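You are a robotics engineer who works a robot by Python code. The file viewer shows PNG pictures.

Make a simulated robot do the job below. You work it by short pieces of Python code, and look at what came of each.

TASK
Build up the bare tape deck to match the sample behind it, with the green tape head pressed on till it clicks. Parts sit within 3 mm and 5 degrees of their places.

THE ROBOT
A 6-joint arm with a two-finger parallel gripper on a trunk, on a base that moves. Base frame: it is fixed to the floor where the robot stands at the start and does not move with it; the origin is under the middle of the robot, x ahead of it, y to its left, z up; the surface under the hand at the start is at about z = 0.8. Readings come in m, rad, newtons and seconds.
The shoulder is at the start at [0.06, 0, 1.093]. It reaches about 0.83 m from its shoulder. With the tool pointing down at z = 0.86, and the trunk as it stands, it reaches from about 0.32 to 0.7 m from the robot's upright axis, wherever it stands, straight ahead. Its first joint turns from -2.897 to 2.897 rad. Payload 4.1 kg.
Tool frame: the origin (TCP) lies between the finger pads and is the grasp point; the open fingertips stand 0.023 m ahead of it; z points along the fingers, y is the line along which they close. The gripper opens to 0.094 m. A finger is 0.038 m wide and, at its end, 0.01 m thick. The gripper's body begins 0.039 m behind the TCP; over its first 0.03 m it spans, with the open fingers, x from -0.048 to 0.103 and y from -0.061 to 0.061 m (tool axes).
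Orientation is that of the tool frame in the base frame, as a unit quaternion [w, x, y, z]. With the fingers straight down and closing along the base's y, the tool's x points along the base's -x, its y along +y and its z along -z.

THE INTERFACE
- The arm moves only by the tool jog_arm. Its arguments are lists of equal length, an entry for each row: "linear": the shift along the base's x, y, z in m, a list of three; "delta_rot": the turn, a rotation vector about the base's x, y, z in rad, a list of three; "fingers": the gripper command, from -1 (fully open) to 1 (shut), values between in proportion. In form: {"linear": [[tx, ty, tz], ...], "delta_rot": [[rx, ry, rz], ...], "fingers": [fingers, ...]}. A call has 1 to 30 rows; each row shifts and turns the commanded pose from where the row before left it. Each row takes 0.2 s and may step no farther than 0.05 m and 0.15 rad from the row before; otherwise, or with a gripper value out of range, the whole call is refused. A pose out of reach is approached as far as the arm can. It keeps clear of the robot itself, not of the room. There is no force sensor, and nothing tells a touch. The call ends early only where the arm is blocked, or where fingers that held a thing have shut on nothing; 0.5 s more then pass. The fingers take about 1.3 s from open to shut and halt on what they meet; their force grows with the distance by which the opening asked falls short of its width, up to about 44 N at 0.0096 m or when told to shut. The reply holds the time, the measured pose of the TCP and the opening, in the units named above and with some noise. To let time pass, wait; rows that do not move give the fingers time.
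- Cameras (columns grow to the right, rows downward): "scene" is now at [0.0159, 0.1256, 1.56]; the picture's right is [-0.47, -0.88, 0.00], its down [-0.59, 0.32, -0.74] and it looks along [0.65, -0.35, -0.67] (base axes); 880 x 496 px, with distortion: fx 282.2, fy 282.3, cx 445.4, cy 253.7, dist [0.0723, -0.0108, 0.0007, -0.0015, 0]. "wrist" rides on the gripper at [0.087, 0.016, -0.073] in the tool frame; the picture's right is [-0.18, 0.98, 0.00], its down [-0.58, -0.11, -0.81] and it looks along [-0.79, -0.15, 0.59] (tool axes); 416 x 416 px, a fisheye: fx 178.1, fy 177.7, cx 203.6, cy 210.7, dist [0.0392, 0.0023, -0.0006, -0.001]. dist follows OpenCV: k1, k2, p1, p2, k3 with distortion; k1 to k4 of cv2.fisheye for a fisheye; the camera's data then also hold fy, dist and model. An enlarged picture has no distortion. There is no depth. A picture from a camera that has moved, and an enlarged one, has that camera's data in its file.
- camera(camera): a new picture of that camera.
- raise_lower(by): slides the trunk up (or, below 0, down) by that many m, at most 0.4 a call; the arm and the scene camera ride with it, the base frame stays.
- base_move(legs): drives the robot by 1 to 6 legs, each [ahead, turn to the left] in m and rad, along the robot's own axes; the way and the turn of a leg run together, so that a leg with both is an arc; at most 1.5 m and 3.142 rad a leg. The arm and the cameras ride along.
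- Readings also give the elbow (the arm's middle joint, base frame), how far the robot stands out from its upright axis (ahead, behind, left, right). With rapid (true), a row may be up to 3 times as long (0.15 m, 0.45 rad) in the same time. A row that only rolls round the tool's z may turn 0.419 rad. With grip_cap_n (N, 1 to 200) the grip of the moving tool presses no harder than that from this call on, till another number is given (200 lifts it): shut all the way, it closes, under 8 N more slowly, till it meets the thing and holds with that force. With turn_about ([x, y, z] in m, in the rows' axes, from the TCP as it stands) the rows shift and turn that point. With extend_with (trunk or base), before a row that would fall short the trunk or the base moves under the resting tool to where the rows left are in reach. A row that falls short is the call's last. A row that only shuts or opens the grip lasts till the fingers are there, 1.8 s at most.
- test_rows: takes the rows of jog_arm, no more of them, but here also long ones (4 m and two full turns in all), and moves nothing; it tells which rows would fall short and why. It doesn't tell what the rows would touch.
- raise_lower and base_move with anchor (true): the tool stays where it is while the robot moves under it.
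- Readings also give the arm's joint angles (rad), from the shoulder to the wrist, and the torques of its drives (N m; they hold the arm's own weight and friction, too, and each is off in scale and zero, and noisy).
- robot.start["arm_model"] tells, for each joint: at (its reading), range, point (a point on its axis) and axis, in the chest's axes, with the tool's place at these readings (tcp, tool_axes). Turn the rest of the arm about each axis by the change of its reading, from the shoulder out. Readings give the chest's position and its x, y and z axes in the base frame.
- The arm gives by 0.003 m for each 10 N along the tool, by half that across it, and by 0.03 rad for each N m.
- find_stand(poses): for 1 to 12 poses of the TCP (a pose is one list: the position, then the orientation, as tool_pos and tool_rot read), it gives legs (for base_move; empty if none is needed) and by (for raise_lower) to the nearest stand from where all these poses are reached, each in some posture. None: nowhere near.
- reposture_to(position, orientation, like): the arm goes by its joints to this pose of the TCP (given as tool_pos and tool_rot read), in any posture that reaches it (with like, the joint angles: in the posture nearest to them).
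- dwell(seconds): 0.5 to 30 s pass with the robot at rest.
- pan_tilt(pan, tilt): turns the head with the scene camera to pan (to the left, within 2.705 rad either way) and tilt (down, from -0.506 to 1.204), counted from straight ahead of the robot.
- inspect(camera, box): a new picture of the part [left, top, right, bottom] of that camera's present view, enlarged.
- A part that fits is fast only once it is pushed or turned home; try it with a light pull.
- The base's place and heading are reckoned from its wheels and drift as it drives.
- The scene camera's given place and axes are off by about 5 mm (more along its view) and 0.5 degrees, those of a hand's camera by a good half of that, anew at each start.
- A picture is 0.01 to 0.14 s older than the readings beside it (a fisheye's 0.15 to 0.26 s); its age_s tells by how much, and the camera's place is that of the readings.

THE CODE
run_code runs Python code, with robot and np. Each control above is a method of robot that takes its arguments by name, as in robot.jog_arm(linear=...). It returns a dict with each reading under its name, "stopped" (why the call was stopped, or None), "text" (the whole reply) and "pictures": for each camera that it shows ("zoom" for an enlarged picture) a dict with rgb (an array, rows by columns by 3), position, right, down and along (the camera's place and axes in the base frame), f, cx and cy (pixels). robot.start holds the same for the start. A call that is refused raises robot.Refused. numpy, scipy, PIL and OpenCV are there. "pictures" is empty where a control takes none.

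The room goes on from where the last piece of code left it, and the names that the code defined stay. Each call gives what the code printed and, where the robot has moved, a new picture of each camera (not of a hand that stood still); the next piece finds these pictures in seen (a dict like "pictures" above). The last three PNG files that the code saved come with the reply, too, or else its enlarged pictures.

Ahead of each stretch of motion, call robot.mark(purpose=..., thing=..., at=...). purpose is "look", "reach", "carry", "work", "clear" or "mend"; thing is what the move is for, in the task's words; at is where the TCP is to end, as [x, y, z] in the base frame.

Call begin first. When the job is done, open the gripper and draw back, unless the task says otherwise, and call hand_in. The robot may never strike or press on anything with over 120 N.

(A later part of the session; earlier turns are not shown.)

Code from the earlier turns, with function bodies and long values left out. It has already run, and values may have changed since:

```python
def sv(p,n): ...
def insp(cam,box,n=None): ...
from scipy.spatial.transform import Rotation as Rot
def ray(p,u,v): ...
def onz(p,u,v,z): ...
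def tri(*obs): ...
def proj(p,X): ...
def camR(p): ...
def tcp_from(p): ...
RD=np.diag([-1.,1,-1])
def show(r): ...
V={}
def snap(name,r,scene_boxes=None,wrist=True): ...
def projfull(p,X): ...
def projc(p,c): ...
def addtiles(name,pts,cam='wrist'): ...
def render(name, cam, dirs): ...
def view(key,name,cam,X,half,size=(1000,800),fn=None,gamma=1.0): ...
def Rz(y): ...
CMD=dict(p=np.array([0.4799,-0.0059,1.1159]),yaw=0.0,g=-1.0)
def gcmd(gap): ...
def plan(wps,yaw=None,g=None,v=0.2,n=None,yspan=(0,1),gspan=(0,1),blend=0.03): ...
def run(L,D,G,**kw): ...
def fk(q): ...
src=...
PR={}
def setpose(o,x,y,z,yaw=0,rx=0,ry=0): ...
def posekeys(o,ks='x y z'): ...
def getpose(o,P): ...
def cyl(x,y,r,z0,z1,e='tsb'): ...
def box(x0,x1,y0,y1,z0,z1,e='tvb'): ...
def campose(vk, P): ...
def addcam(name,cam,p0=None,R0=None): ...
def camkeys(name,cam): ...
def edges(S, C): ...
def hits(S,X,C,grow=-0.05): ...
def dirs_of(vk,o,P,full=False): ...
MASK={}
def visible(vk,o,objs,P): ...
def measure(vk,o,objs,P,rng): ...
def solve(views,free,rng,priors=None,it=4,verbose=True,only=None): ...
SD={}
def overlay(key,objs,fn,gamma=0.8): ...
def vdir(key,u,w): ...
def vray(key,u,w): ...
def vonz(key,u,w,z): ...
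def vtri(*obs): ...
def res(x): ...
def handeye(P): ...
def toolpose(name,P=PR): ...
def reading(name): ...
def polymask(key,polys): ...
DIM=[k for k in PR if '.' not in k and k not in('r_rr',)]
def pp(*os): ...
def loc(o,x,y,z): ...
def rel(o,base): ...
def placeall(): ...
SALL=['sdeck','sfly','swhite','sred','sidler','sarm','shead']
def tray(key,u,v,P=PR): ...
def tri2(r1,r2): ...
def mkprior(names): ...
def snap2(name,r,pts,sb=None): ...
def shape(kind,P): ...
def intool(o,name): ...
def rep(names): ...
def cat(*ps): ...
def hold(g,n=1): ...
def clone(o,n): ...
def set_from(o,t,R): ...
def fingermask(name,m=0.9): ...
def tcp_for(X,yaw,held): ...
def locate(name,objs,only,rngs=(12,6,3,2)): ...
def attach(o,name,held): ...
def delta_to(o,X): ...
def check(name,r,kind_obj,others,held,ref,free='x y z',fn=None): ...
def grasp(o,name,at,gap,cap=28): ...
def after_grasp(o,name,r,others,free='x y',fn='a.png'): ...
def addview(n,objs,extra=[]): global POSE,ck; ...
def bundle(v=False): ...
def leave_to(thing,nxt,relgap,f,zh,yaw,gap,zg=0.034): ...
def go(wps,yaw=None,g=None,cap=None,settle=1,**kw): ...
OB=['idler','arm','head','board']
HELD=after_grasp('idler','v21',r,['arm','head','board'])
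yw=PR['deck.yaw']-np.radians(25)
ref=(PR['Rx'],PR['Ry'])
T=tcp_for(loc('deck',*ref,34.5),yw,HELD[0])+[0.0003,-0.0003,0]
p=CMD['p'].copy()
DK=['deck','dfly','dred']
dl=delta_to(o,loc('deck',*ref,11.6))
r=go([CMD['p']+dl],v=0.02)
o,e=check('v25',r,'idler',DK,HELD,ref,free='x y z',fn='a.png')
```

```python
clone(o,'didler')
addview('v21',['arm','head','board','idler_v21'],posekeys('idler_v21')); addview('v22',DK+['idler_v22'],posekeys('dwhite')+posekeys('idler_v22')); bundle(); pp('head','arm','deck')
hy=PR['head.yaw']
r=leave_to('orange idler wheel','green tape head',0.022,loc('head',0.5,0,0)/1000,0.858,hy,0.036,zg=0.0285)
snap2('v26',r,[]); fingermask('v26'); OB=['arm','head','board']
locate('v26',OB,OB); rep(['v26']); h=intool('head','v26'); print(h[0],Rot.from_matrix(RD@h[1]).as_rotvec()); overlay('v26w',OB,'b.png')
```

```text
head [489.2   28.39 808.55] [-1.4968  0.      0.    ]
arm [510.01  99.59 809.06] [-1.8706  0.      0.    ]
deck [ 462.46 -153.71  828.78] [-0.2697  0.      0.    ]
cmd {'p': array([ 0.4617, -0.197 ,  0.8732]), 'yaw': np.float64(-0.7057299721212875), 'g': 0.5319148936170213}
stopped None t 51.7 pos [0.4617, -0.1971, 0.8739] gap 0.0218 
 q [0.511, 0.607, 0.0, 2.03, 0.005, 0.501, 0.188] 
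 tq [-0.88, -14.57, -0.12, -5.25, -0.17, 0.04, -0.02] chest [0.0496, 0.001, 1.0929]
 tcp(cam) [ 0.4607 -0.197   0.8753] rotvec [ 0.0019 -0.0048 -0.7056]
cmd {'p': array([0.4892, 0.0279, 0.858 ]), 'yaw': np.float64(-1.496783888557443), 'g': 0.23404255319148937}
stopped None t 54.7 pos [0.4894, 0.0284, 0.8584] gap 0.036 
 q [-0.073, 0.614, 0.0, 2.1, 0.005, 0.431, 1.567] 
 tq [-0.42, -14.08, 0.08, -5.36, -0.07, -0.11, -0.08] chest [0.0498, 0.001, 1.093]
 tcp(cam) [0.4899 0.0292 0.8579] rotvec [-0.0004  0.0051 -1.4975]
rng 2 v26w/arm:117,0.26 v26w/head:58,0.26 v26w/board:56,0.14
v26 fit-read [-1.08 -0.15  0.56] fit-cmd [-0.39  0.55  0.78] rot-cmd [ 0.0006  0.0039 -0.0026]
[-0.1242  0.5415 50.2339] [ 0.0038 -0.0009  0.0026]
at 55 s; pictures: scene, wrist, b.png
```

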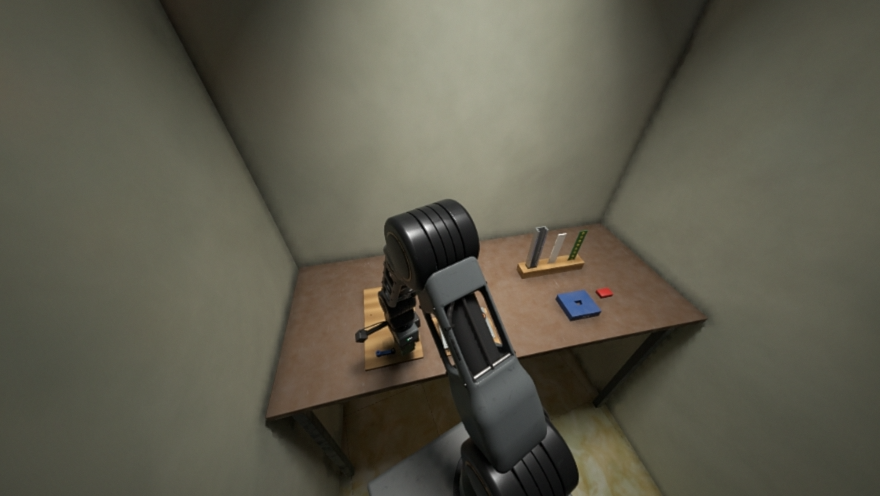

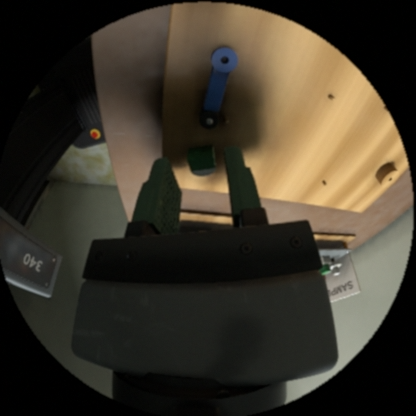

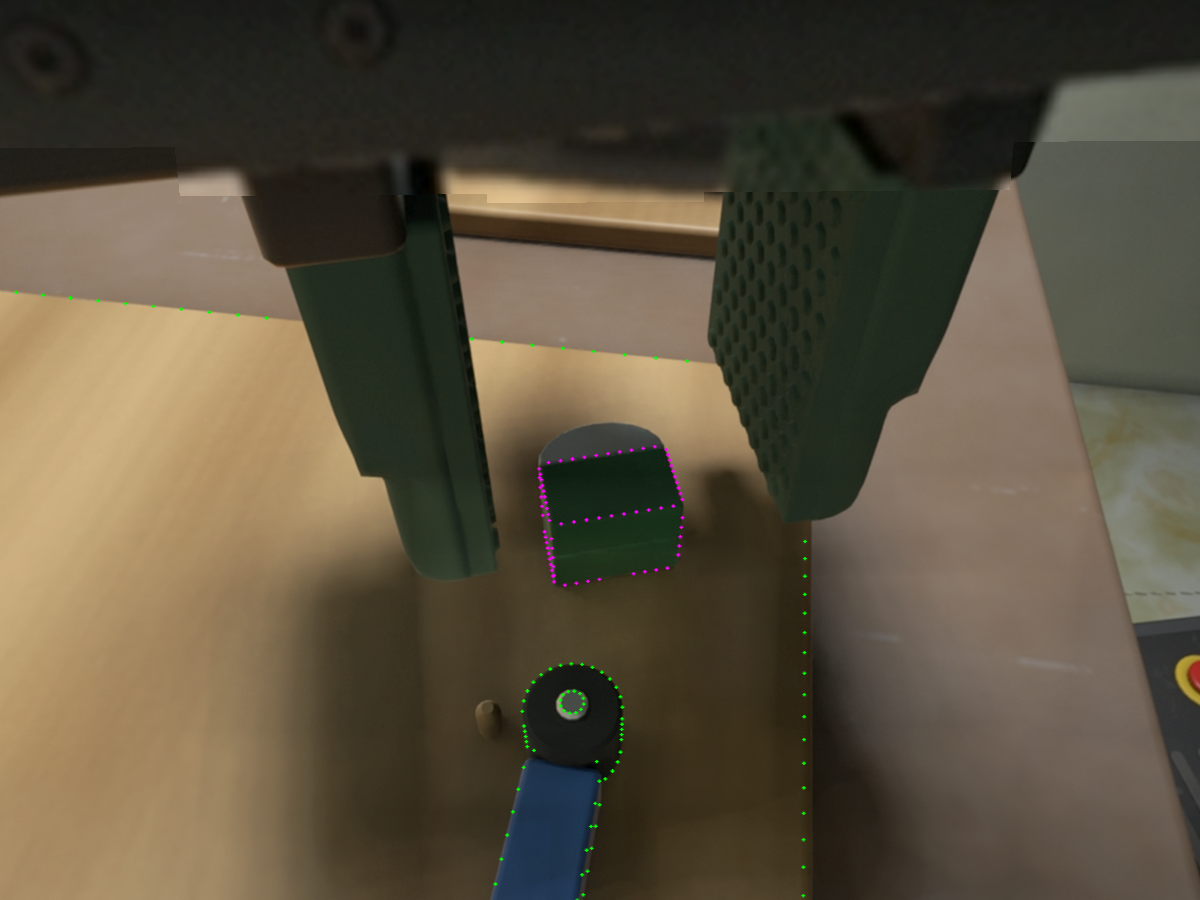

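```python
addview('v26',OB); bundle(); pp('head','arm','he'); print({k:round(float(PR[k]),2) for k in DIM if k[:2] in('h_','a_') or k[0] in 'kHAS'})
print(intool('head','v26')[0])
MASK[('v22','scene')]=lambda d,o: projc(V['v22']['scene']['p'],d)[:,0]<(468 if o[0]=='s' else 460)
OS=['deck','dwhite','arm','head','board']
for rng in (3,2): solve({('v22','scene'):OS},camkeys('v22','scene'),rng)
C0,R0=campose(('v2','wrist'),PR); zs=PR['deck.z']+2
sc_=np.array([vonz('v2s',u,v,zs) for u,v in [(293,333),(257,615),(931,605)]]); cs=(sc_[0]+sc_[2])/2
setpose('sdeck',cs[0],cs[1],PR['deck.z'],PR['deck.yaw']); placeall()
SV={('v2','wrist'):SALL,('v22','scene'):SALL}
for rng in (4,3,2): solve({('v2','wrist'):SALL},posekeys('sdeck','x y z yaw'),rng,only=['sdeck'],verbose=False)
for rng in (4,3,2): solve({('v22','scene'):SALL},['v22_scene.rx','v22_scene.ry'],rng,only=['sdeck'],verbose=False)
placeall(); PR['sarm.yaw']=PR['sdeck.yaw']-np.radians(63.5)
for rng in (4,3,2): solve(SV,[o+'.z' for o in SALL[1:]]+['sarm.yaw','shead.yaw'],rng,verbose=rng==2)
pp('sdeck','deck')
for o in SALL[1:]: print(o,rel(o,'sdeck'))
SREF={o:rel(o,'sdeck') for o in SALL[1:]}
for rng in (3,2): solve(SV,posekeys('shead','x y z yaw'),rng,only=['shead'])
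print('shead free',rel('shead','sdeck'),[SD[k] for k in posekeys('shead')])
view('t','v22','scene',loc('sdeck',-15,15,25)/1000,0.06); overlay('t',SALL,'a.png')
view('t','v2','wrist',loc('sdeck',-15,25,25)/1000,0.04); overlay('t',SALL,'b.png')
```

```text
head [489.58  28.21 808.38] [-1.4967  0.      0.    ]
arm [510.38  99.43 809.08] [-1.8707  0.      0.    ]
he [-3.87  0.8   1.31] [ 0.0002 -0.0024 -0.001 ]
{'Ax': -35.89, 'Ay': 21.98, 'Ah': 22.44, 'At': 36.06, 'Sx': -35.79, 'Sy': 5.25, 'Sr': 1.83, 'Str': 0.91, 'St': 30.01, 'kx0': -17.66, 'kx1': 4.19, 'ky0': 30.16, 'ky1': 53.85, 'kh': 14.93, 'Hx': -9.88, 'Hy': 41.98, 'Hd': 5.01, 'Hr': 1.81, 'Htr': 0.91, 'Ht': 22.93, 'a_r': 6.98, 'a_h': 13.86, 'a_br': 2.19, 'a_L': 40.05, 'a_w': 4.89, 'a_z0': 0.19, 'a_z1': 8.36, 'a_rr': 6.45, 'a_r0': 0.56, 'a_r1': 11.29, 'a_pr': 1.52, 'a_ph': 13.49, 'h_x': 5.91, 'h_y': 9.91, 'h_h': 16.29}
[-0.4826  0.4387 50.2915]
rng 3 v22s/deck:214,0.42 v22s/dwhite:137,0.18 v22s/arm:132,0.13 v22s/head:68,0.28 v22s/board:160,0.09
rng 2 v22s/deck:216,0.41 v22s/dwhite:136,0.18 v22s/arm:130,0.12 v22s/head:68,0.27 v22s/board:160,0.10
rng 2 v2w/sdeck:303,0.37 v2w/sfly:49,0.68 v2w/swhite:103,0.18 v2w/sred:107,0.17 v2w/sidler:164,0.36 v2w/sarm:123,0.16 v2w/shead:74,0.22 v22s/sdeck:270,0.38 v22s/sfly:50,0.26 v22s/swhite:114,0.19 v22s/sred:119,0.16 v22s/sidler:131,0.13 v22s/sarm:124,0.14 v22s/shead:72,0.41
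sdeck [ 694.58 -249.33  829.19] [-0.2708  0.      0.    ]
deck [ 462.74 -153.92  828.71] [-0.2701  0.      0.    ]
sfly (array([ -8.9087, -14.0064,   1.2823]), array([0., 0., 0.]))
swhite (array([29.2292, 37.1958, 11.9199]), array([0., 0., 0.]))
sred (array([29.2584, -5.2911, 11.8507]), array([0., 0., 0.]))
sidler (array([ 10.655 , -41.278 ,  11.9753]), array([0., 0., 0.]))
sarm (array([-35.8888,  21.981 ,  21.3126]), array([  0.    ,   0.    , -63.5574]))
shead (array([-9.8763, 41.9849, 15.4292]), array([0.    , 0.    , 0.5179]))
rng 3 v2w/shead:75,0.26 v22s/shead:73,0.25
rng 2 v2w/shead:73,0.24 v22s/shead:72,0.22
shead free (array([-10.3073,  41.901 ,  15.7891]), array([0.    , 0.    , 0.6721])) [np.float64(0.39618867186587126), np.float64(0.11907379147507739), np.float64(0.3490071559917296)]
at 55 s; pictures: a.png, b.png
```

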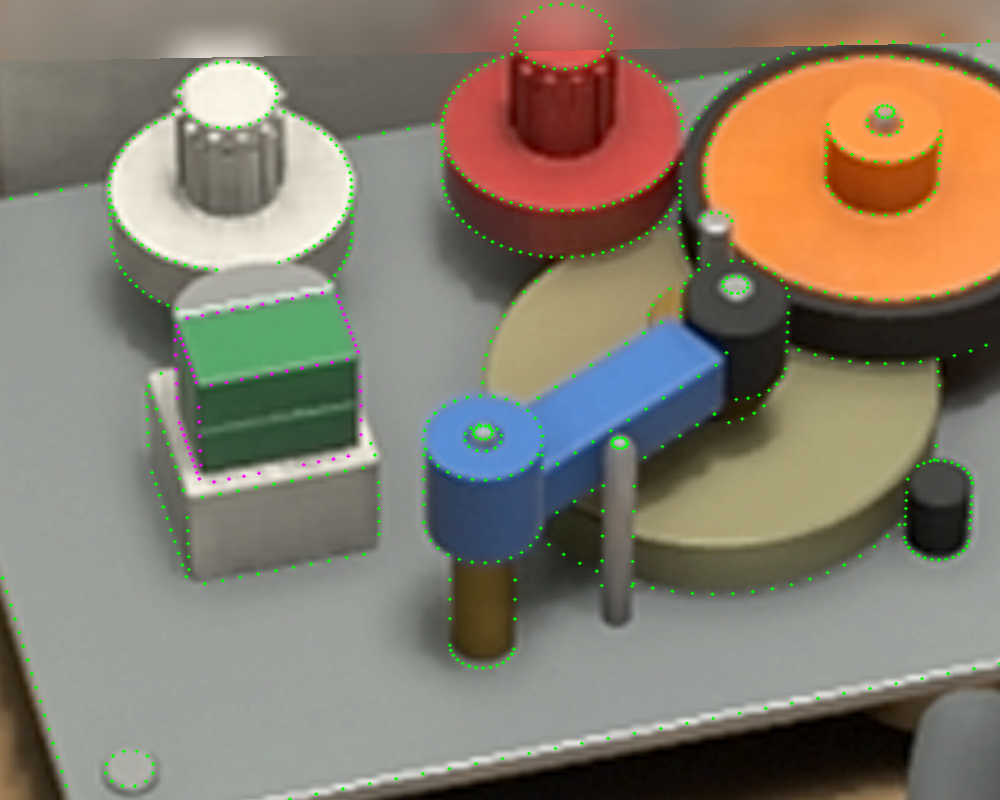

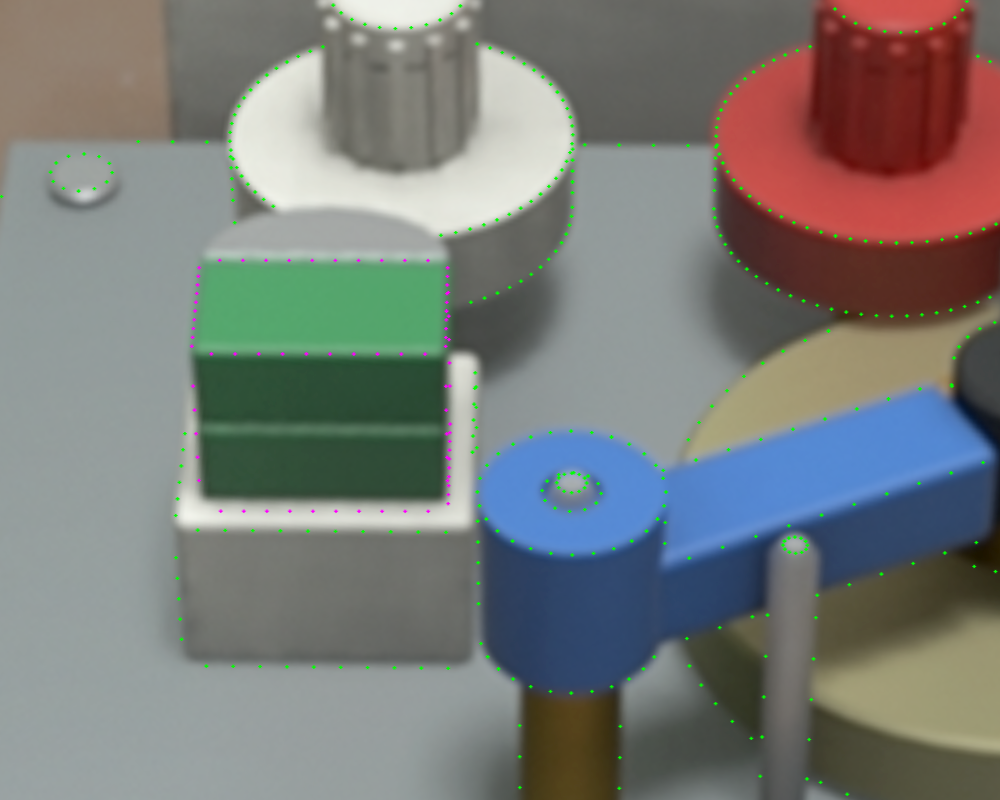

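```python
dz=PR['h_h']-15.5; PR['h_h']=15.5; PR['head.z']+=dz; PR['shead.z']+=dz; DIM.remove('h_h')
bundle(); pp('head','arm'); print(intool('head','v26')[0])
r=grasp('head','v26',[0.5,0,28.0],0.030,cap=200)
HELD=after_grasp('head','v27',r,['arm','board'],free='x y yaw')
```

```text
head [489.57  28.17 809.08] [-1.4969  0.      0.    ]
arm [510.37  99.43 809.1 ] [-1.8708  0.      0.    ]
[-0.5187  0.4334 49.6007]
move [ 0.0004 -0.001  -0.0216]
cmd {'p': array([0.4897, 0.0269, 0.8364]), 'yaw': np.float64(-1.496783888557443), 'g': 1.0}
stopped None t 56.6 pos [0.4895, 0.0289, 0.8367] gap 0.0194 
 q [-0.073, 0.674, 0.0, 2.089, -0.003, 0.379, 1.576] 
 tq [-1.03, -14.1, 0.04, -4.51, -0.15, -0.06, -0.05] chest [0.0497, 0.001, 1.093]
 tcp(cam) [0.4902 0.0286 0.8382] rotvec [-0.0013 -0.0005 -1.4992]
rng 2 v27w/arm:113,0.23 v27w/board:33,0.23
rng 2 v27w/arm:112,0.23 v27w/board:33,0.31 v27w/head_v27:10,0.44
v27 fit-read [-0.56 -0.53 -0.71] fit-cmd [-0.24  0.88  0.3 ] rot-cmd [-0.001   0.0001 -0.0024]
head [489.57  28.17 809.08] [-1.4969  0.      0.    ]
head_v27 [489.14  28.08 809.08] [-1.5238  0.      0.    ]
held [ 0.3218 -0.2645 27.6115] [ 0.0002  0.001  -0.0246]
rng 2 v27w/tmp:9,0.09
free [ 1.8343 -0.2174 26.1831] [-0.0173  0.0136 -0.0155]
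at 57 s; pictures: scene, wrist, a.png
```

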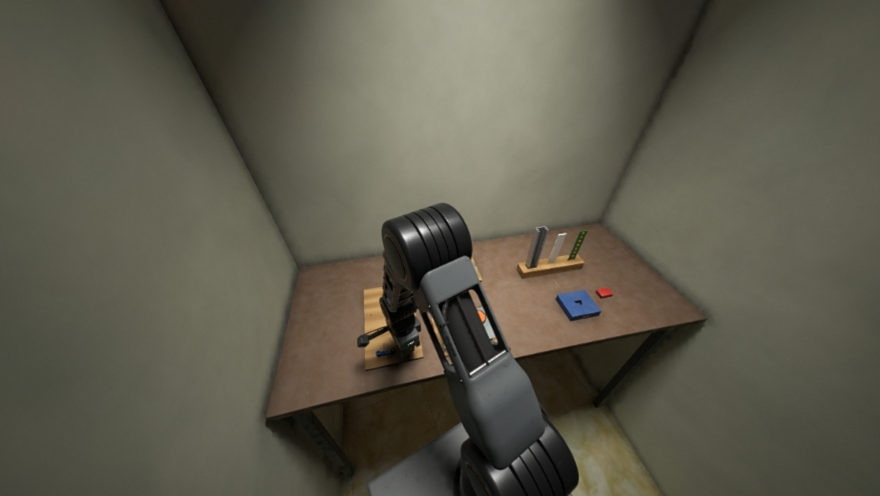

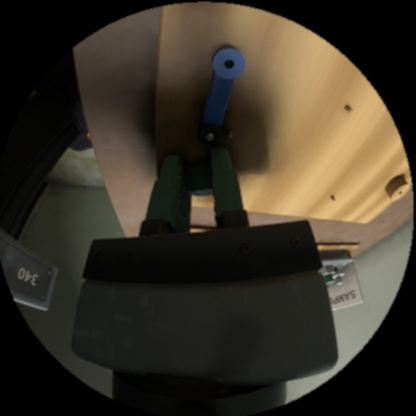

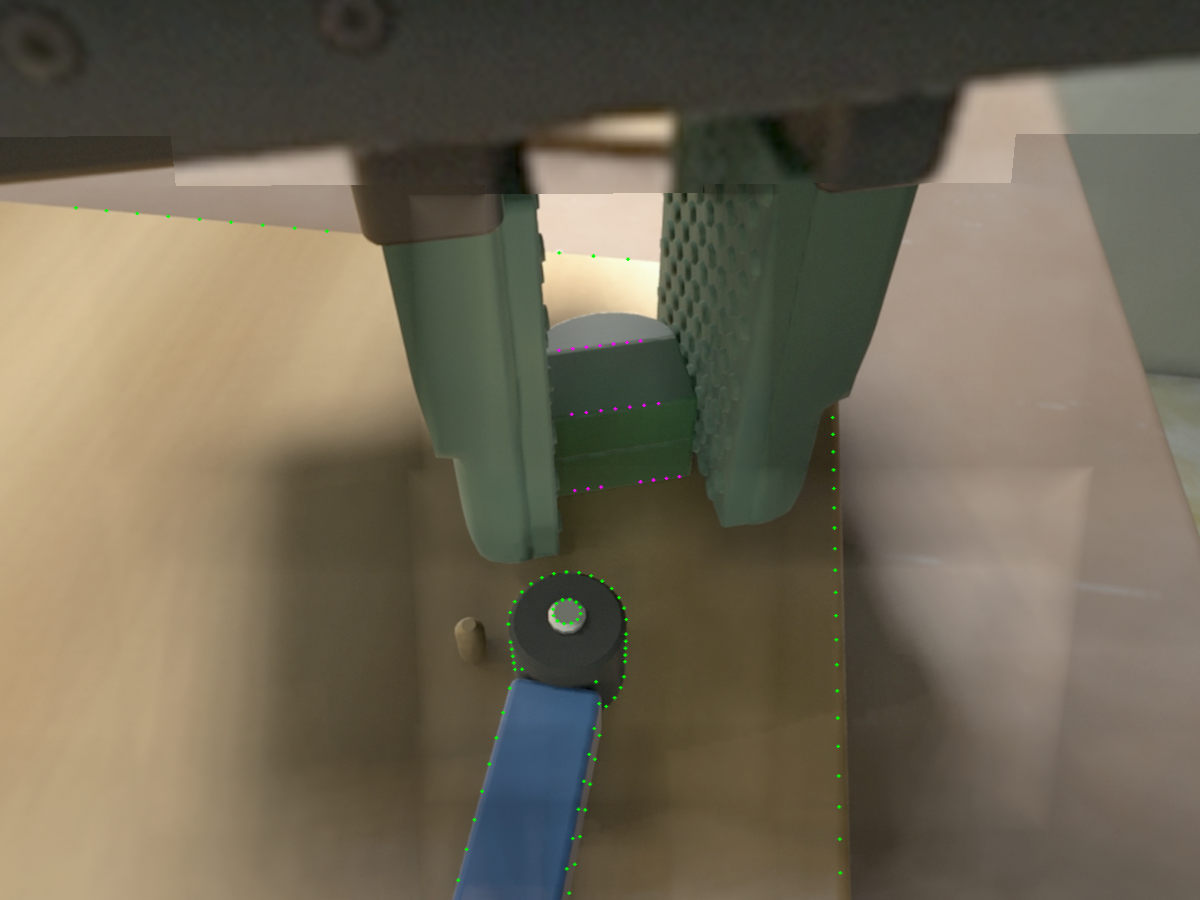

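```python
import inspect as _i
GTH={'head':1.0}
ms=src[src.index('def measure('):src.index('def solve(')].replace('(g0>4)','(g0>GTH.get(KIND[o],4))').replace('g0[ok]/15','g0[ok]/(3.75*GTH.get(KIND[o],4))')
exec(ms)
_shape2=shape
def shape(kind,P):
    if kind=='head': return [box(-P['h_x'],P['h_x'],-P['h_y'],P['h_y'],0,P['h_h']),cyl(P['h_nx'],0,P['h_nr'],0.3,P['h_h']-0.25,'t')]
    return _shape2(kind,P)
t,R=getpose('head',PR)
for u,v in [(975,720),(1020,728),(1070,763),(1110,812),(1131,862)]:
    print((vonz('v21w',u,v,PR['head.z']+15.3)-t)@R)
view('t','v21','wrist',loc('head',3,0,10)/1000,0.025,size=(700,600),fn='a.png',gamma=0.7)
view('t2','v27','wrist',loc('head',0,0,8)/1000,0.025,size=(700,600),fn='b.png',gamma=0.5);
```

```text
[ 7.541   9.5143 15.3   ]
[10.8954  6.5965 15.3   ]
[12.4351  1.5058 15.3   ]
[11.9642 -3.7623 15.3   ]
[ 9.9231 -7.8585 15.3   ]
at 57 s; pictures: a.png, b.png
```

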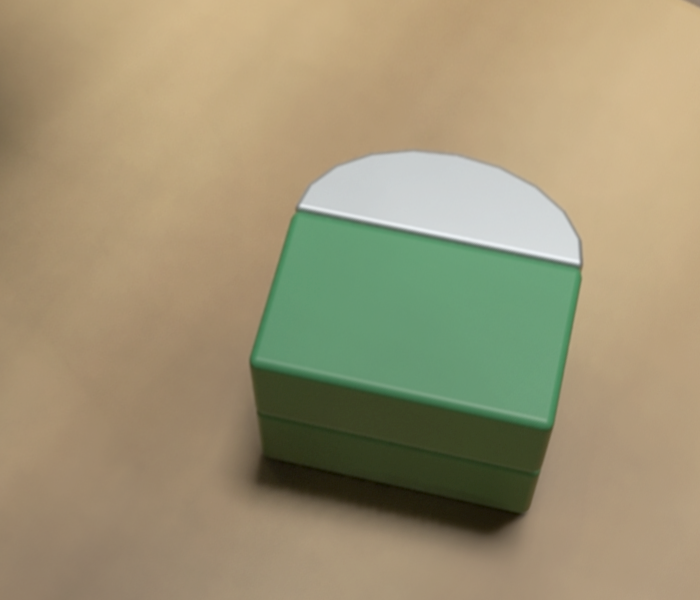

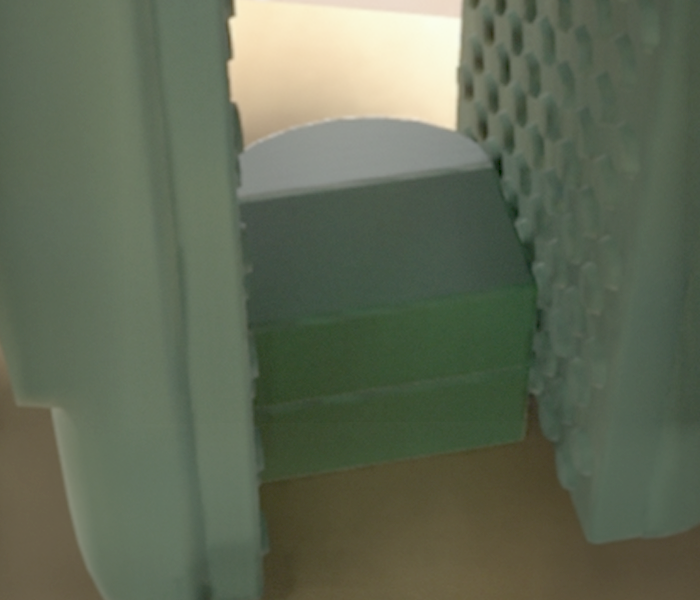

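```python
_edges,_hits=edges,hits
def edges(S,C):
    X,T,M,I=_edges([s for s in S if s[0]!='p'],C)
    for s in S:
        if s[0]=='p':
            X=np.vstack([X,s[1]]);T=np.vstack([T,s[2]]);M=np.r_[M,np.ones(len(s[1]),bool)];I=np.r_[I,[-1]*len(s[1])]
    return X,T,M,I
def hits(S,X,C,grow=-0.05): return _hits([s for s in S if s[0]!='p'],X,C,grow)
def shape(kind,P):
    if kind=='head':
        a=np.linspace(-1.3,1.3,21); T=np.c_[-P['h_na']*np.sin(a),P['h_nb']*np.cos(a),0*a]
        return [box(-P['h_x'],P['h_x'],-P['h_y'],P['h_y'],0,P['h_h']),cyl(3.3,0,9.0,0.3,P['h_h']-0.6,''),('p',np.c_[6+P['h_na']*np.cos(a),P['h_nb']*np.sin(a),P['h_h']+0*a],T/np.linalg.norm(T,axis=1)[:,None])]
    return _shape2(kind,P)
PR.update(h_na=6.5,h_nb=9.8); DIM+=['h_na','h_nb']; bundle(); pp('head'); print({k:round(float(PR[k]),2) for k in DIM if k[:2]=='h_'})
o='head_v27'; locate('v27',['arm','board',o],['arm','board'],(3,2)); t,R=toolpose('v27'); print('unmoved',intool('head','v27')[0])
HELD=(np.array([0.3,0,t[2]-PR['head.z']]),RD.copy()); attach(o,'v27',HELD)
for rng in (3,2): solve({('v27','wrist'):['arm',o]},posekeys(o,'x y'),rng,only=[o])
print(intool(o,'v27')[0]); hx=intool(o,'v27')[0][0]
clone(o,'tmp')
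for rng in (3,2): solve({('v27','wrist'):['arm','tmp']},posekeys('tmp','x y yaw'),rng,only=['tmp'])
h=intool('tmp','v27'); print(h[0],Rot.from_matrix(RD@h[1]).as_rotvec())
HELD=(np.array([hx,0,HELD[0][2]]),RD.copy()); assert abs(hx)<1
yw=PR['deck.yaw']; ref=(PR['Hx'],PR['Hy'])
T=tcp_for(loc('deck',*ref,27.0),yw,HELD[0])+[0.0003,-0.0004,0]; print(T)
robot.mark(purpose='carry',thing='green tape head to its two pins',at=(T-[0,0,0.011]).tolist())
p=CMD['p'].copy()
r=go([[p[0],p[1],0.912],[T[0],T[1],0.922],T],yaw=yw,yspan=(0.12,0.85),v=0.16,blend=0.025)
o,e=check('v28',r,'head',DK,HELD,ref,free='x y yaw')
for rng in (5,3,2): solve({('v28','wrist'):DK+['didler',o]},posekeys('didler'),rng,only=['didler'],verbose=rng==2)
print('idler',rel('didler','deck')); DK.append('didler')
overlay('v28w',DK+[o],'a.png');overlay('v28s',DK+[o],'b.png')
```

```text
head [489.58  28.14 809.05] [-1.4974  0.      0.    ]
{'h_x': 5.92, 'h_y': 9.93, 'h_na': 6.37, 'h_nb': 9.64}
rng 2 v27w/arm:112,0.20 v27w/board:33,0.26
unmoved [ 0.3818  0.1678 27.6244]
rng 3 v27w/head_v27:33,0.27
rng 2 v27w/head_v27:34,0.18
[ 0.4024 -0.2118 27.6245]
rng 3 v27w/tmp:35,0.35
rng 2 v27w/tmp:32,0.26
[ 0.417  -0.2869 27.6244] [-0.     -0.     -0.0319]
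[ 0.4651 -0.1113  0.8834]
cmd {'p': array([ 0.4651, -0.1113,  0.8834]), 'yaw': np.float64(-0.27009102586186606), 'g': 1.0}
stopped None t 60.8 pos [0.4636, -0.1108, 0.8827] gap 0.0193 
 q [0.304, 0.525, 0.0, 2.149, 0.003, 0.468, -0.031] 
 tq [-0.83, -12.83, -0.3, -5.48, -0.1, -0.01, -0.05] chest [0.0498, 0.0009, 1.093]
 tcp(cam) [ 0.4648 -0.1107  0.8841] rotvec [ 0.0027 -0.0021 -0.2773]
rng 2 v28w/deck:276,0.19 v28w/dfly:88,0.35 v28w/dred:11,0.20 v28w/dwhite:32,0.79
v28 fit-read [0.4  0.45 0.47] fit-cmd [-0.28  0.87  0.45] rot-cmd [ 0.0004 -0.0037 -0.006 ]
rigid [-0.0079  0.5001 27.4492] [ 0.0805 -0.1982 -0.3451]
rng 2 v28w/head_v28:30,0.41
fit [ 0.2515  0.4684 27.4492] [ 0.0822 -0.1975 -1.3256] sd [0.0686 0.1781 0.0142] intool [ 0.1428 -0.0301 27.6255]
rng 2 v28w/didler:168,0.15
idler (array([ 10.5689, -41.3383,  12.2007]), array([ 0.0689, -0.0633, -9.331 ]))
at 61 s; pictures: scene, wrist, a.png, b.png
```

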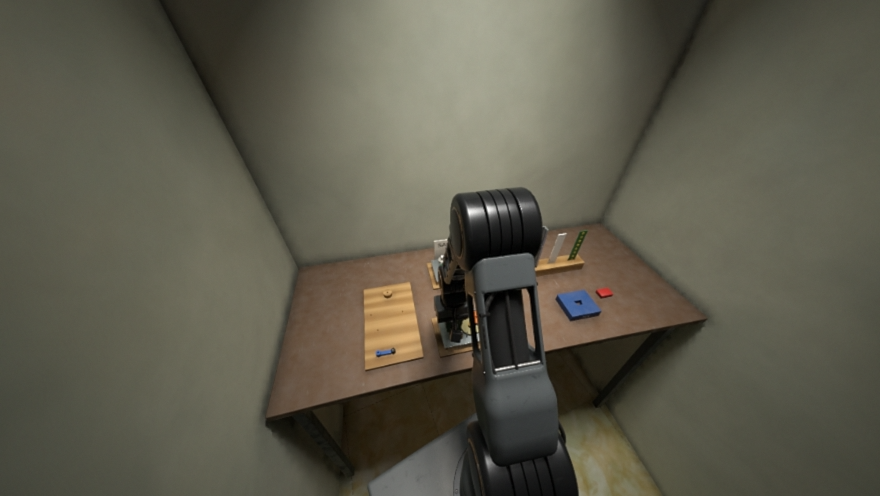

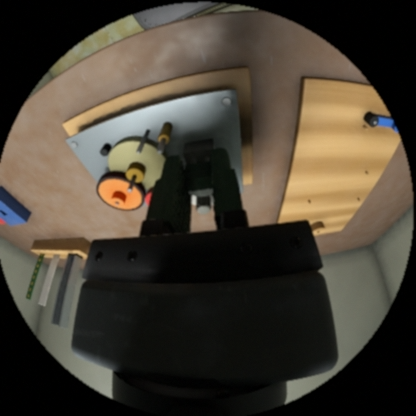

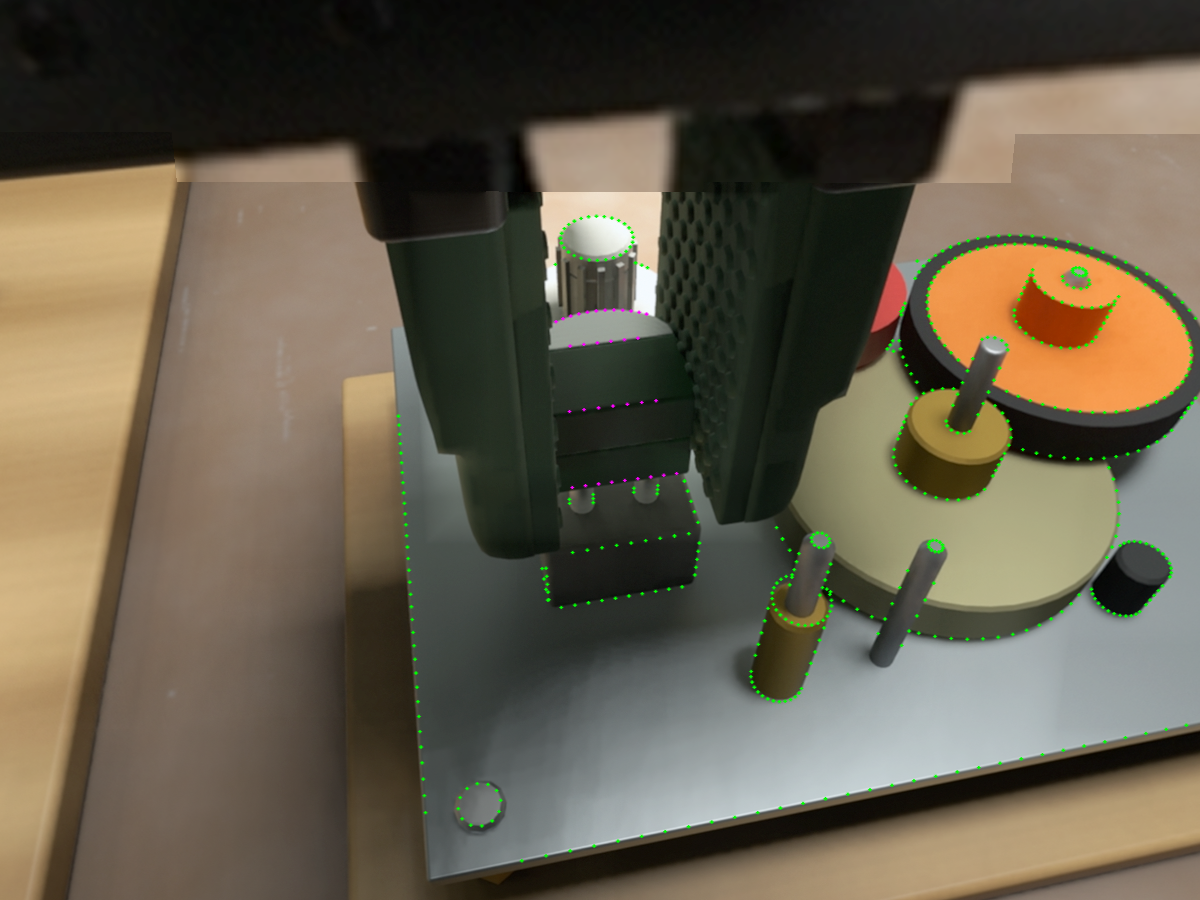

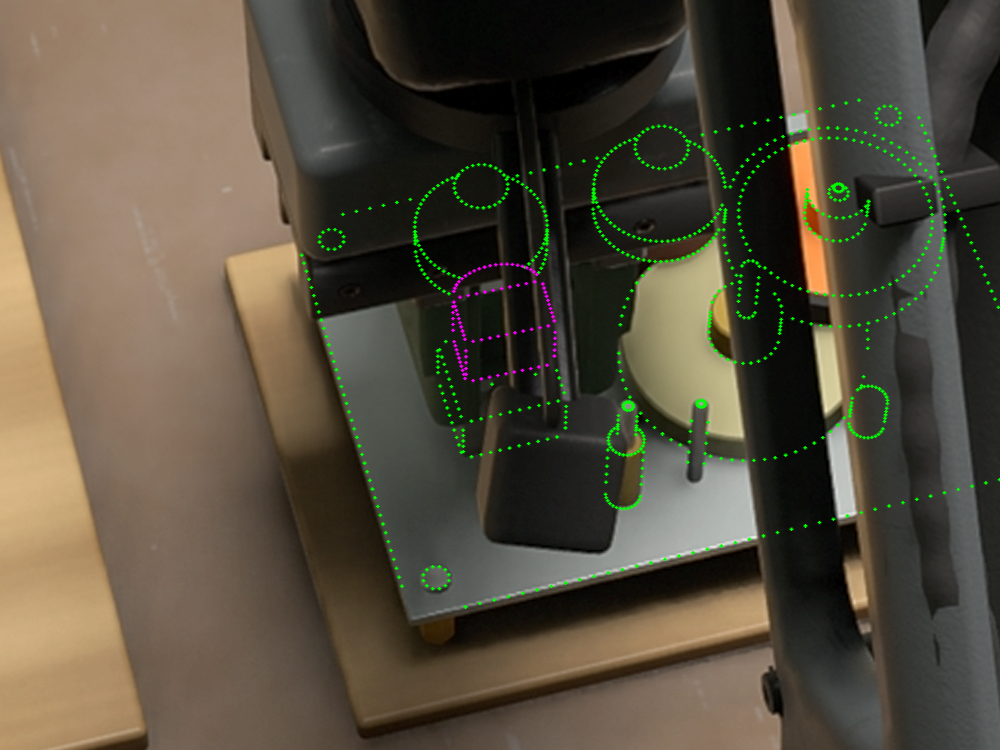

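```python
HELD=(np.array([0.28,-0.08,27.62]),RD@Rz(-0.012))
locate('v28',DK+[o],DK,(2,2)); attach(o,'v28',HELD); print(rel(o,'deck'))
dl=delta_to(o,loc('deck',*ref,19.3)); print(dl)
r=go([CMD['p']+[dl[0],dl[1],-0.002],CMD['p']+dl],yaw=CMD['yaw']+0.015,yspan=(0,0.3),v=0.015,blend=0.001,settle=2)
o,e=check('v29',r,'head',DK,HELD,ref,free='x y')
overlay('v29w',DK+[o],'a.png',gamma=0.6)
```

```text
rng 2 v28w/deck:270,0.20 v28w/dfly:84,0.36 v28w/dred:7,0.30 v28w/dwhite:32,0.67 v28w/didler:168,0.13
rng 2 v28w/deck:270,0.20 v28w/dfly:84,0.36 v28w/dred:6,0.29 v28w/dwhite:30,0.62 v28w/didler:169,0.13
(array([-9.7851, 42.4184, 27.5173]), array([ 0.1088, -0.1887, -1.0281]))
[-0.0002 -0.0004 -0.0082]
cmd {'p': array([ 0.4649, -0.1117,  0.8751]), 'yaw': np.float64(-0.25509102586186605), 'g': 1.0}
stopped None t 62.3 pos [0.4652, -0.1106, 0.8755] gap 0.0193 
 q [0.305, 0.548, 0.0, 2.143, 0.003, 0.45, -0.051] 
 tq [-0.71, -13.58, -0.18, -5.49, -0.14, -0.15, -0.01] chest [0.0497, 0.001, 1.093]
 tcp(cam) [ 0.4634 -0.1113  0.8764] rotvec [ 0.0019  0.0006 -0.2592]
rng 2 v29w/deck:251,0.26 v29w/dfly:78,0.37 v29w/dred:10,0.19 v29w/dwhite:15,0.85 v29w/didler:169,0.22
v29 fit-read [ 0.26 -0.11 -0.57] fit-cmd [0.15 0.35 0.17] rot-cmd [-0.0002 -0.0021 -0.003 ]
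rigid [ 0.5337 -0.4455 18.9563] [ 0.0193 -0.1187 -0.0005]
rng 2 v29w/head_v29:33,0.27
fit [ 0.6329 -0.3133 18.9563] [ 0.0193 -0.1187 -0.0005] sd [0.0735 0.2005] intool [ 0.1792  0.051  27.6203]
at 62 s; pictures: scene, wrist, a.png
```

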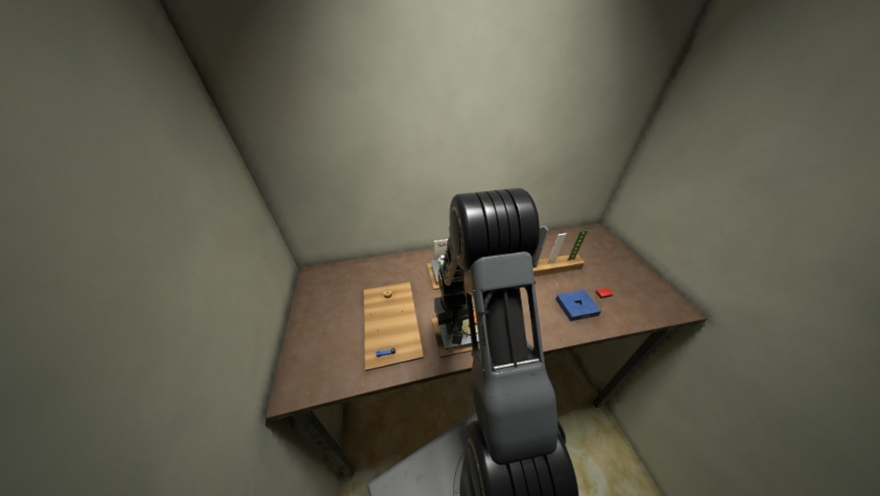

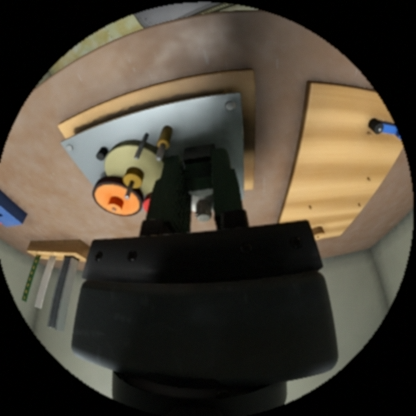

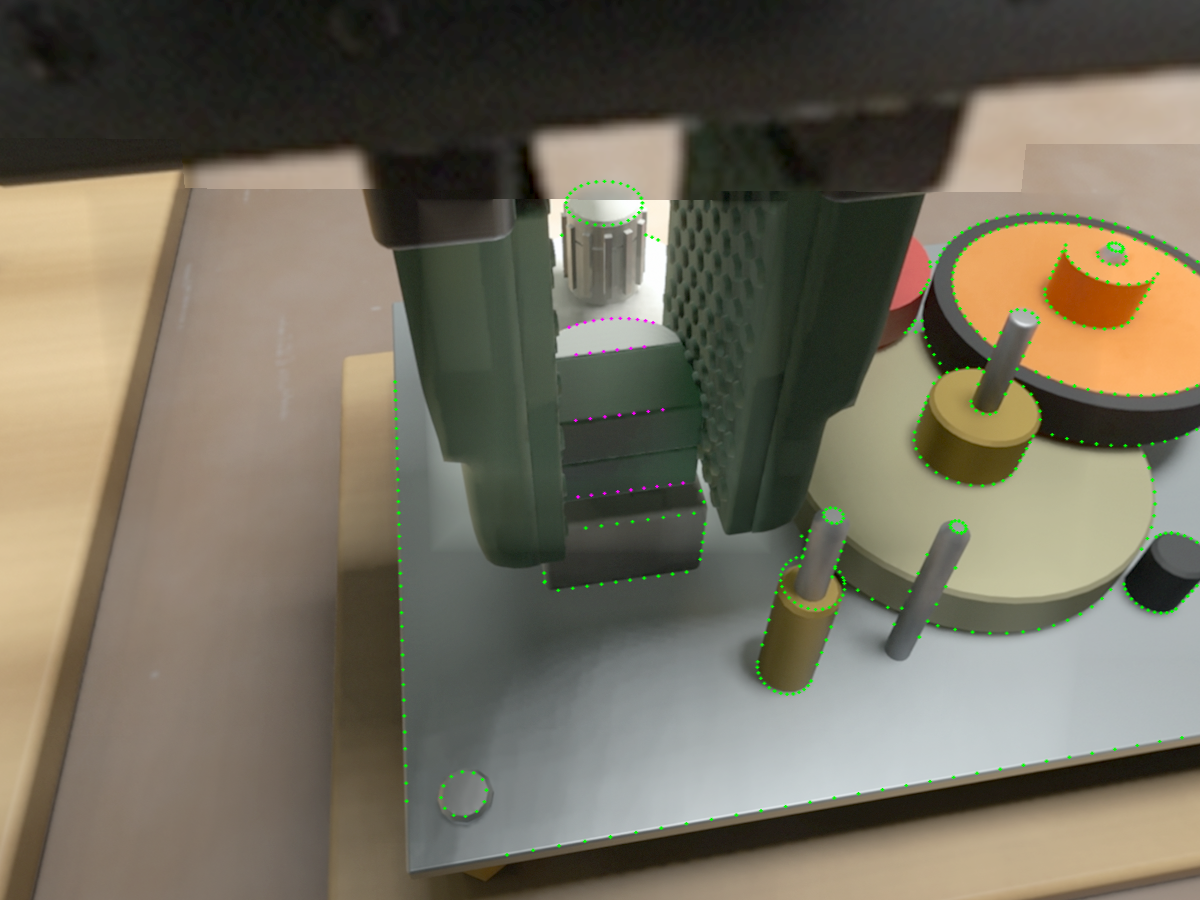

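```python
d0=Rz(yw)@[-0.0003,0.00025,0]
T=CMD['p']+d0+[0,0,-0.0085]
robot.mark(purpose='work',thing='press the green tape head on till it clicks',at=T.tolist())
r=go([CMD['p']+d0+[0,0,-0.001],T],v=0.012,blend=0.0005,settle=2)
o,e=check('v30',r,'head',DK,HELD,ref,free='z')
overlay('v30w',DK+[o],'a.png',gamma=0.6)
print(r['text'])
```

```text
cmd {'p': array([ 0.4647, -0.1114,  0.8666]), 'yaw': np.float64(-0.25509102586186605), 'g': 1.0}
stopped None t 64.0 pos [0.4644, -0.1098, 0.8739] gap 0.0193 
 q [0.304, 0.557, 0.0, 2.143, 0.003, 0.442, -0.049] 
 tq [-1.0, -7.51, 0.02, -3.26, -0.11, -0.46, -0.07] chest [0.0484, -0.0, 1.0924]
 tcp(cam) [ 0.4649 -0.1104  0.8738] rotvec [ 0.0018 -0.0037 -0.2593]
rng 2 v30w/deck:246,0.29 v30w/dfly:78,0.36 v30w/dred:10,0.19 v30w/dwhite:9,1.19 v30w/didler:170,0.23
v30 fit-read [-0.13 -0.41 -0.58] fit-cmd [0.08 0.48 6.13] rot-cmd [-0.0016 -0.0044 -0.0031]
rigid [ 0.2029 -0.1042 16.4115] [-0.0191 -0.2656 -0.0066]
rng 2 v30w/head_v30:34,0.36
fit [ 0.2029 -0.1042 16.5079] [-0.0191 -0.2656 -0.0066] sd [0.0402] intool [ 0.2796 -0.08   27.5236]
time_s: 64.0
tool_pos: [0.4644, -0.1098, 0.8739]
tool_rot: [0.002, 0.128, 0.992, 0.001]
finger_gap: 0.0193
joint angles: [0.304, 0.557, 0.0, 2.143, 0.003, 0.442, -0.049]
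joint torques: [-1.0, -7.51, 0.02, -3.26, -0.11, -0.46, -0.07]
elbow: [0.2967, -0.0583, 1.3379]
joints allow a turn about the tool's z of: [2.967, -2.967]
trunk travel left (down, up): [-0.523, 0.067]
robot x, y, heading: [0.051, -0.0001, -0.003]
stands out: [0.468, 0.255, 0.268, 0.268]
chest position: [0.0484, -0.0, 1.0924]
chest axes: [[1.0, 0.0004, 0.001], [-0.0004, 1.0, -0.0003], [-0.001, 0.0003, 1.0]]
head pan, tilt: [-0.494, 0.733]
at 64 s; pictures: scene, wrist, a.png
```

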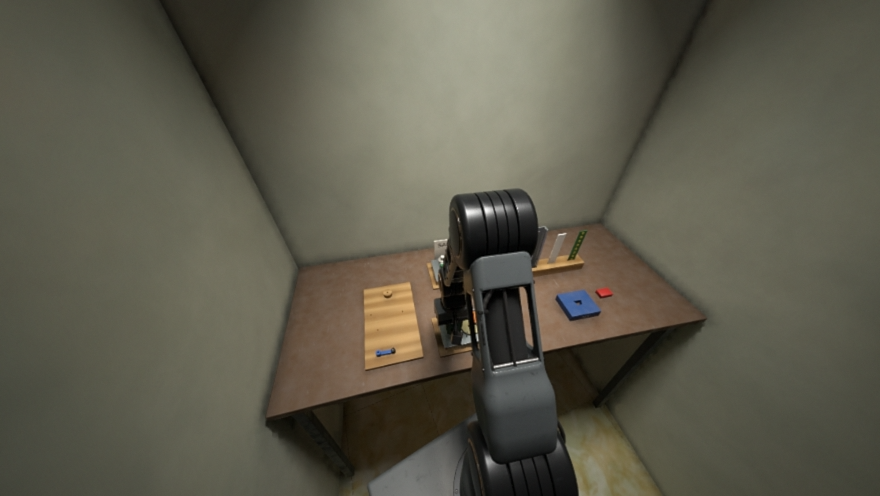

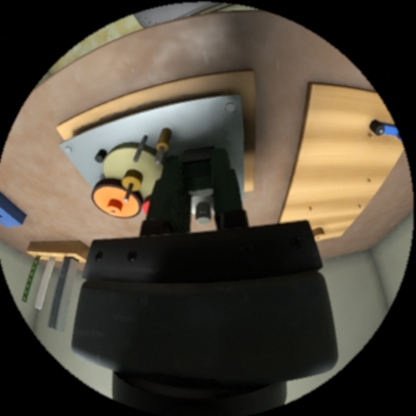

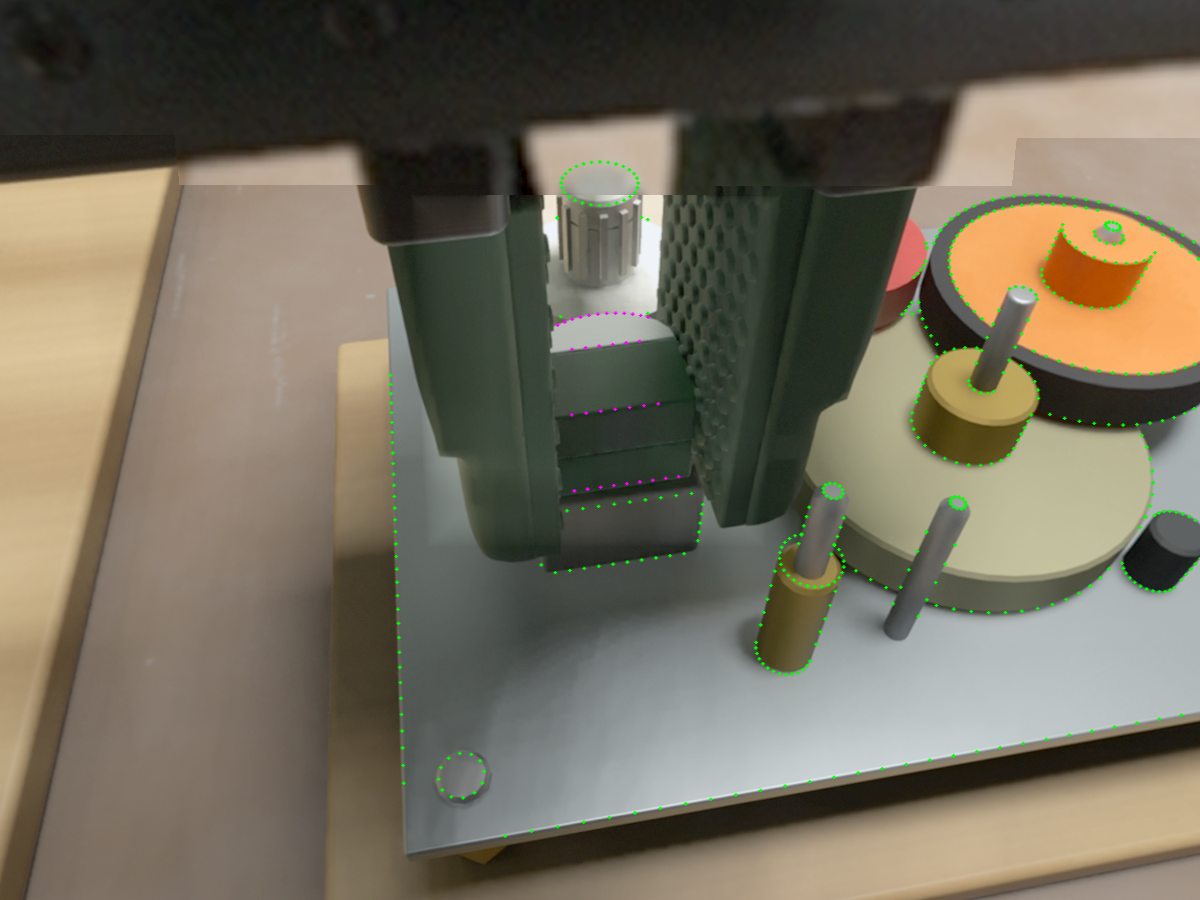

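```python
r=go([CMD['p']+[0,0,-0.0048]],v=0.012,settle=2)
o,e=check('v31',r,'head',DK,HELD,ref,free='z')
view('t','v31','wrist',loc('deck',*ref,18)/1000,0.03,size=(800,700),fn='a.png',gamma=0.5);
```

```text
cmd {'p': array([ 0.4647, -0.1114,  0.8618]), 'yaw': np.float64(-0.25509102586186605), 'g': 1.0}
stopped None t 65.3 pos [0.4644, -0.1098, 0.8739] gap 0.0193 
 q [0.304, 0.559, 0.0, 2.142, 0.002, 0.44, -0.047] 
 tq [-0.88, -2.89, -0.04, -1.68, -0.2, -0.78, -0.05] chest [0.048, 0.0014, 1.0913]
 tcp(cam) [ 0.4648 -0.1103  0.8737] rotvec [ 0.0011 -0.0056 -0.2604]
rng 2 v31w/deck:245,0.30 v31w/dfly:76,0.46 v31w/dred:10,0.16 v31w/dwhite:11,1.16 v31w/didler:167,0.24
v31 fit-read [-0.25 -0.35 -0.43] fit-cmd [ 0.03  0.49 10.88] rot-cmd [-0.0028 -0.0067 -0.0043]
rigid [ 0.2252 -0.1195 16.3697] [-0.052  -0.4131 -0.0748]
rng 2 v31w/head_v31:34,0.34
fit [ 0.2252 -0.1195 16.4764] [-0.052  -0.4131 -0.0748] sd [0.0399] intool [ 0.2792 -0.0801 27.5133]
at 65 s; pictures: scene, wrist, a.png
```

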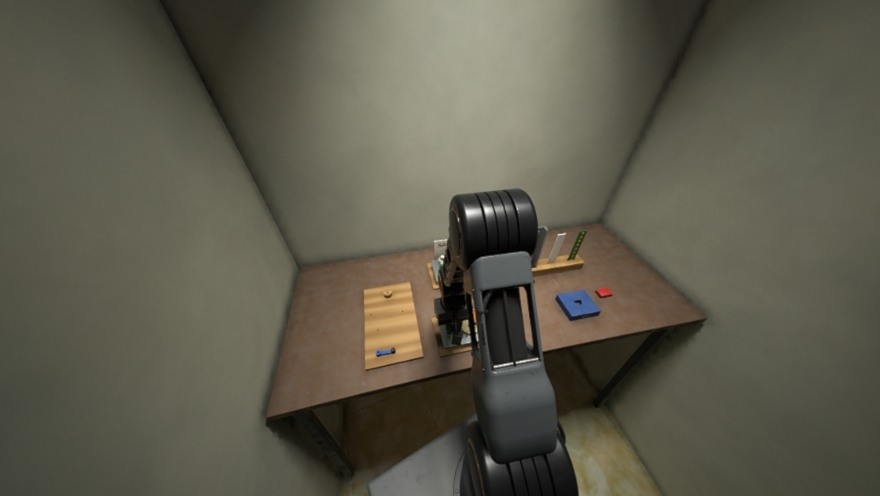

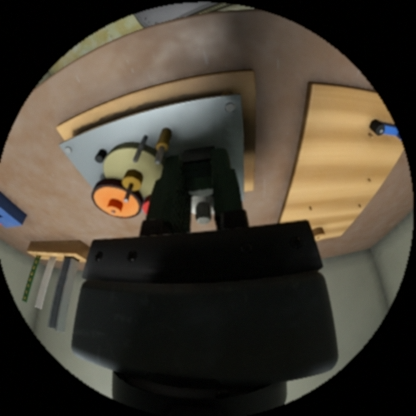

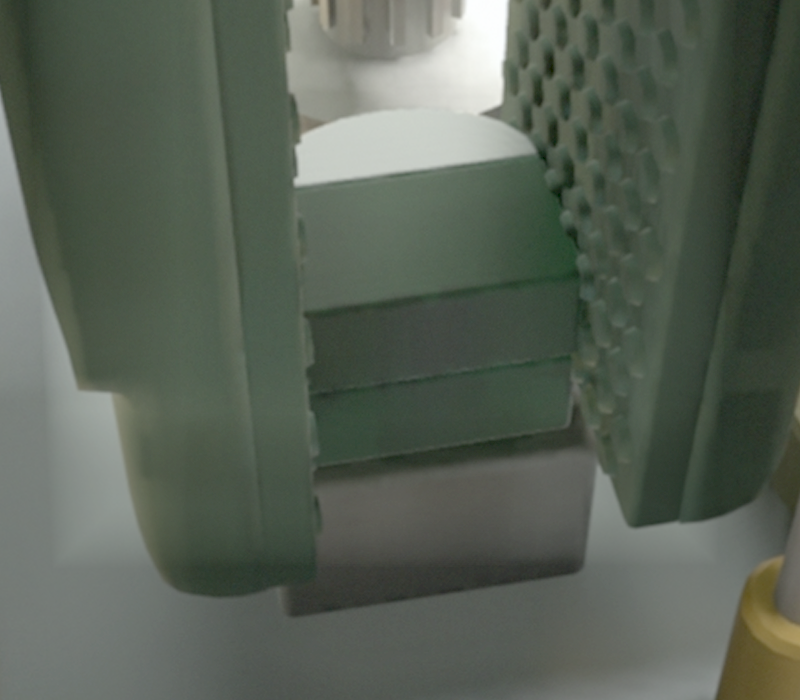

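```python
T=CMD['p']+[0,0,0.0132]
robot.mark(purpose='work',thing='check the green tape head with a light pull',at=T.tolist())
r=go([T],v=0.02,settle=2)
o,e=check('v32',r,'head',DK,HELD,ref,free='z')
view('t','v32','wrist',loc('deck',*ref,18)/1000,0.03,size=(800,700),fn='a.png',gamma=0.5);
overlay('v32s',DK+[o],'b.png')
```

```text
cmd {'p': array([ 0.4647, -0.1114,  0.875 ]), 'yaw': np.float64(-0.25509102586186605), 'g': 1.0}
stopped None t 66.8 pos [0.4645, -0.1098, 0.8739] gap 0.0193 
 q [0.304, 0.553, 0.0, 2.147, 0.003, 0.442, -0.049] 
 tq [-0.99, -15.33, -0.07, -6.78, -0.11, -0.04, -0.11] chest [0.0495, -0.0004, 1.0929]
 tcp(cam) [ 0.4649 -0.1104  0.8737] rotvec [ 0.002  -0.0024 -0.2601]
rng 2 v32w/deck:246,0.31 v32w/dfly:78,0.46 v32w/dred:10,0.16 v32w/dwhite:10,1.14 v32w/didler:168,0.25
v32 fit-read [ 0.2  -0.51 -0.85] fit-cmd [ 0.12  0.47 -2.29] rot-cmd [-0.0013 -0.0032 -0.0038]
rigid [ 0.2147 -0.1025 16.4014] [-0.0221 -0.1937 -0.047 ]
rng 2 v32w/head_v32:34,0.42
fit [ 0.2147 -0.1025 16.5126] [-0.0221 -0.1937 -0.047 ] sd [0.0414] intool [ 0.2796 -0.08   27.5088]
at 67 s; pictures: scene, wrist, a.png, b.png
```

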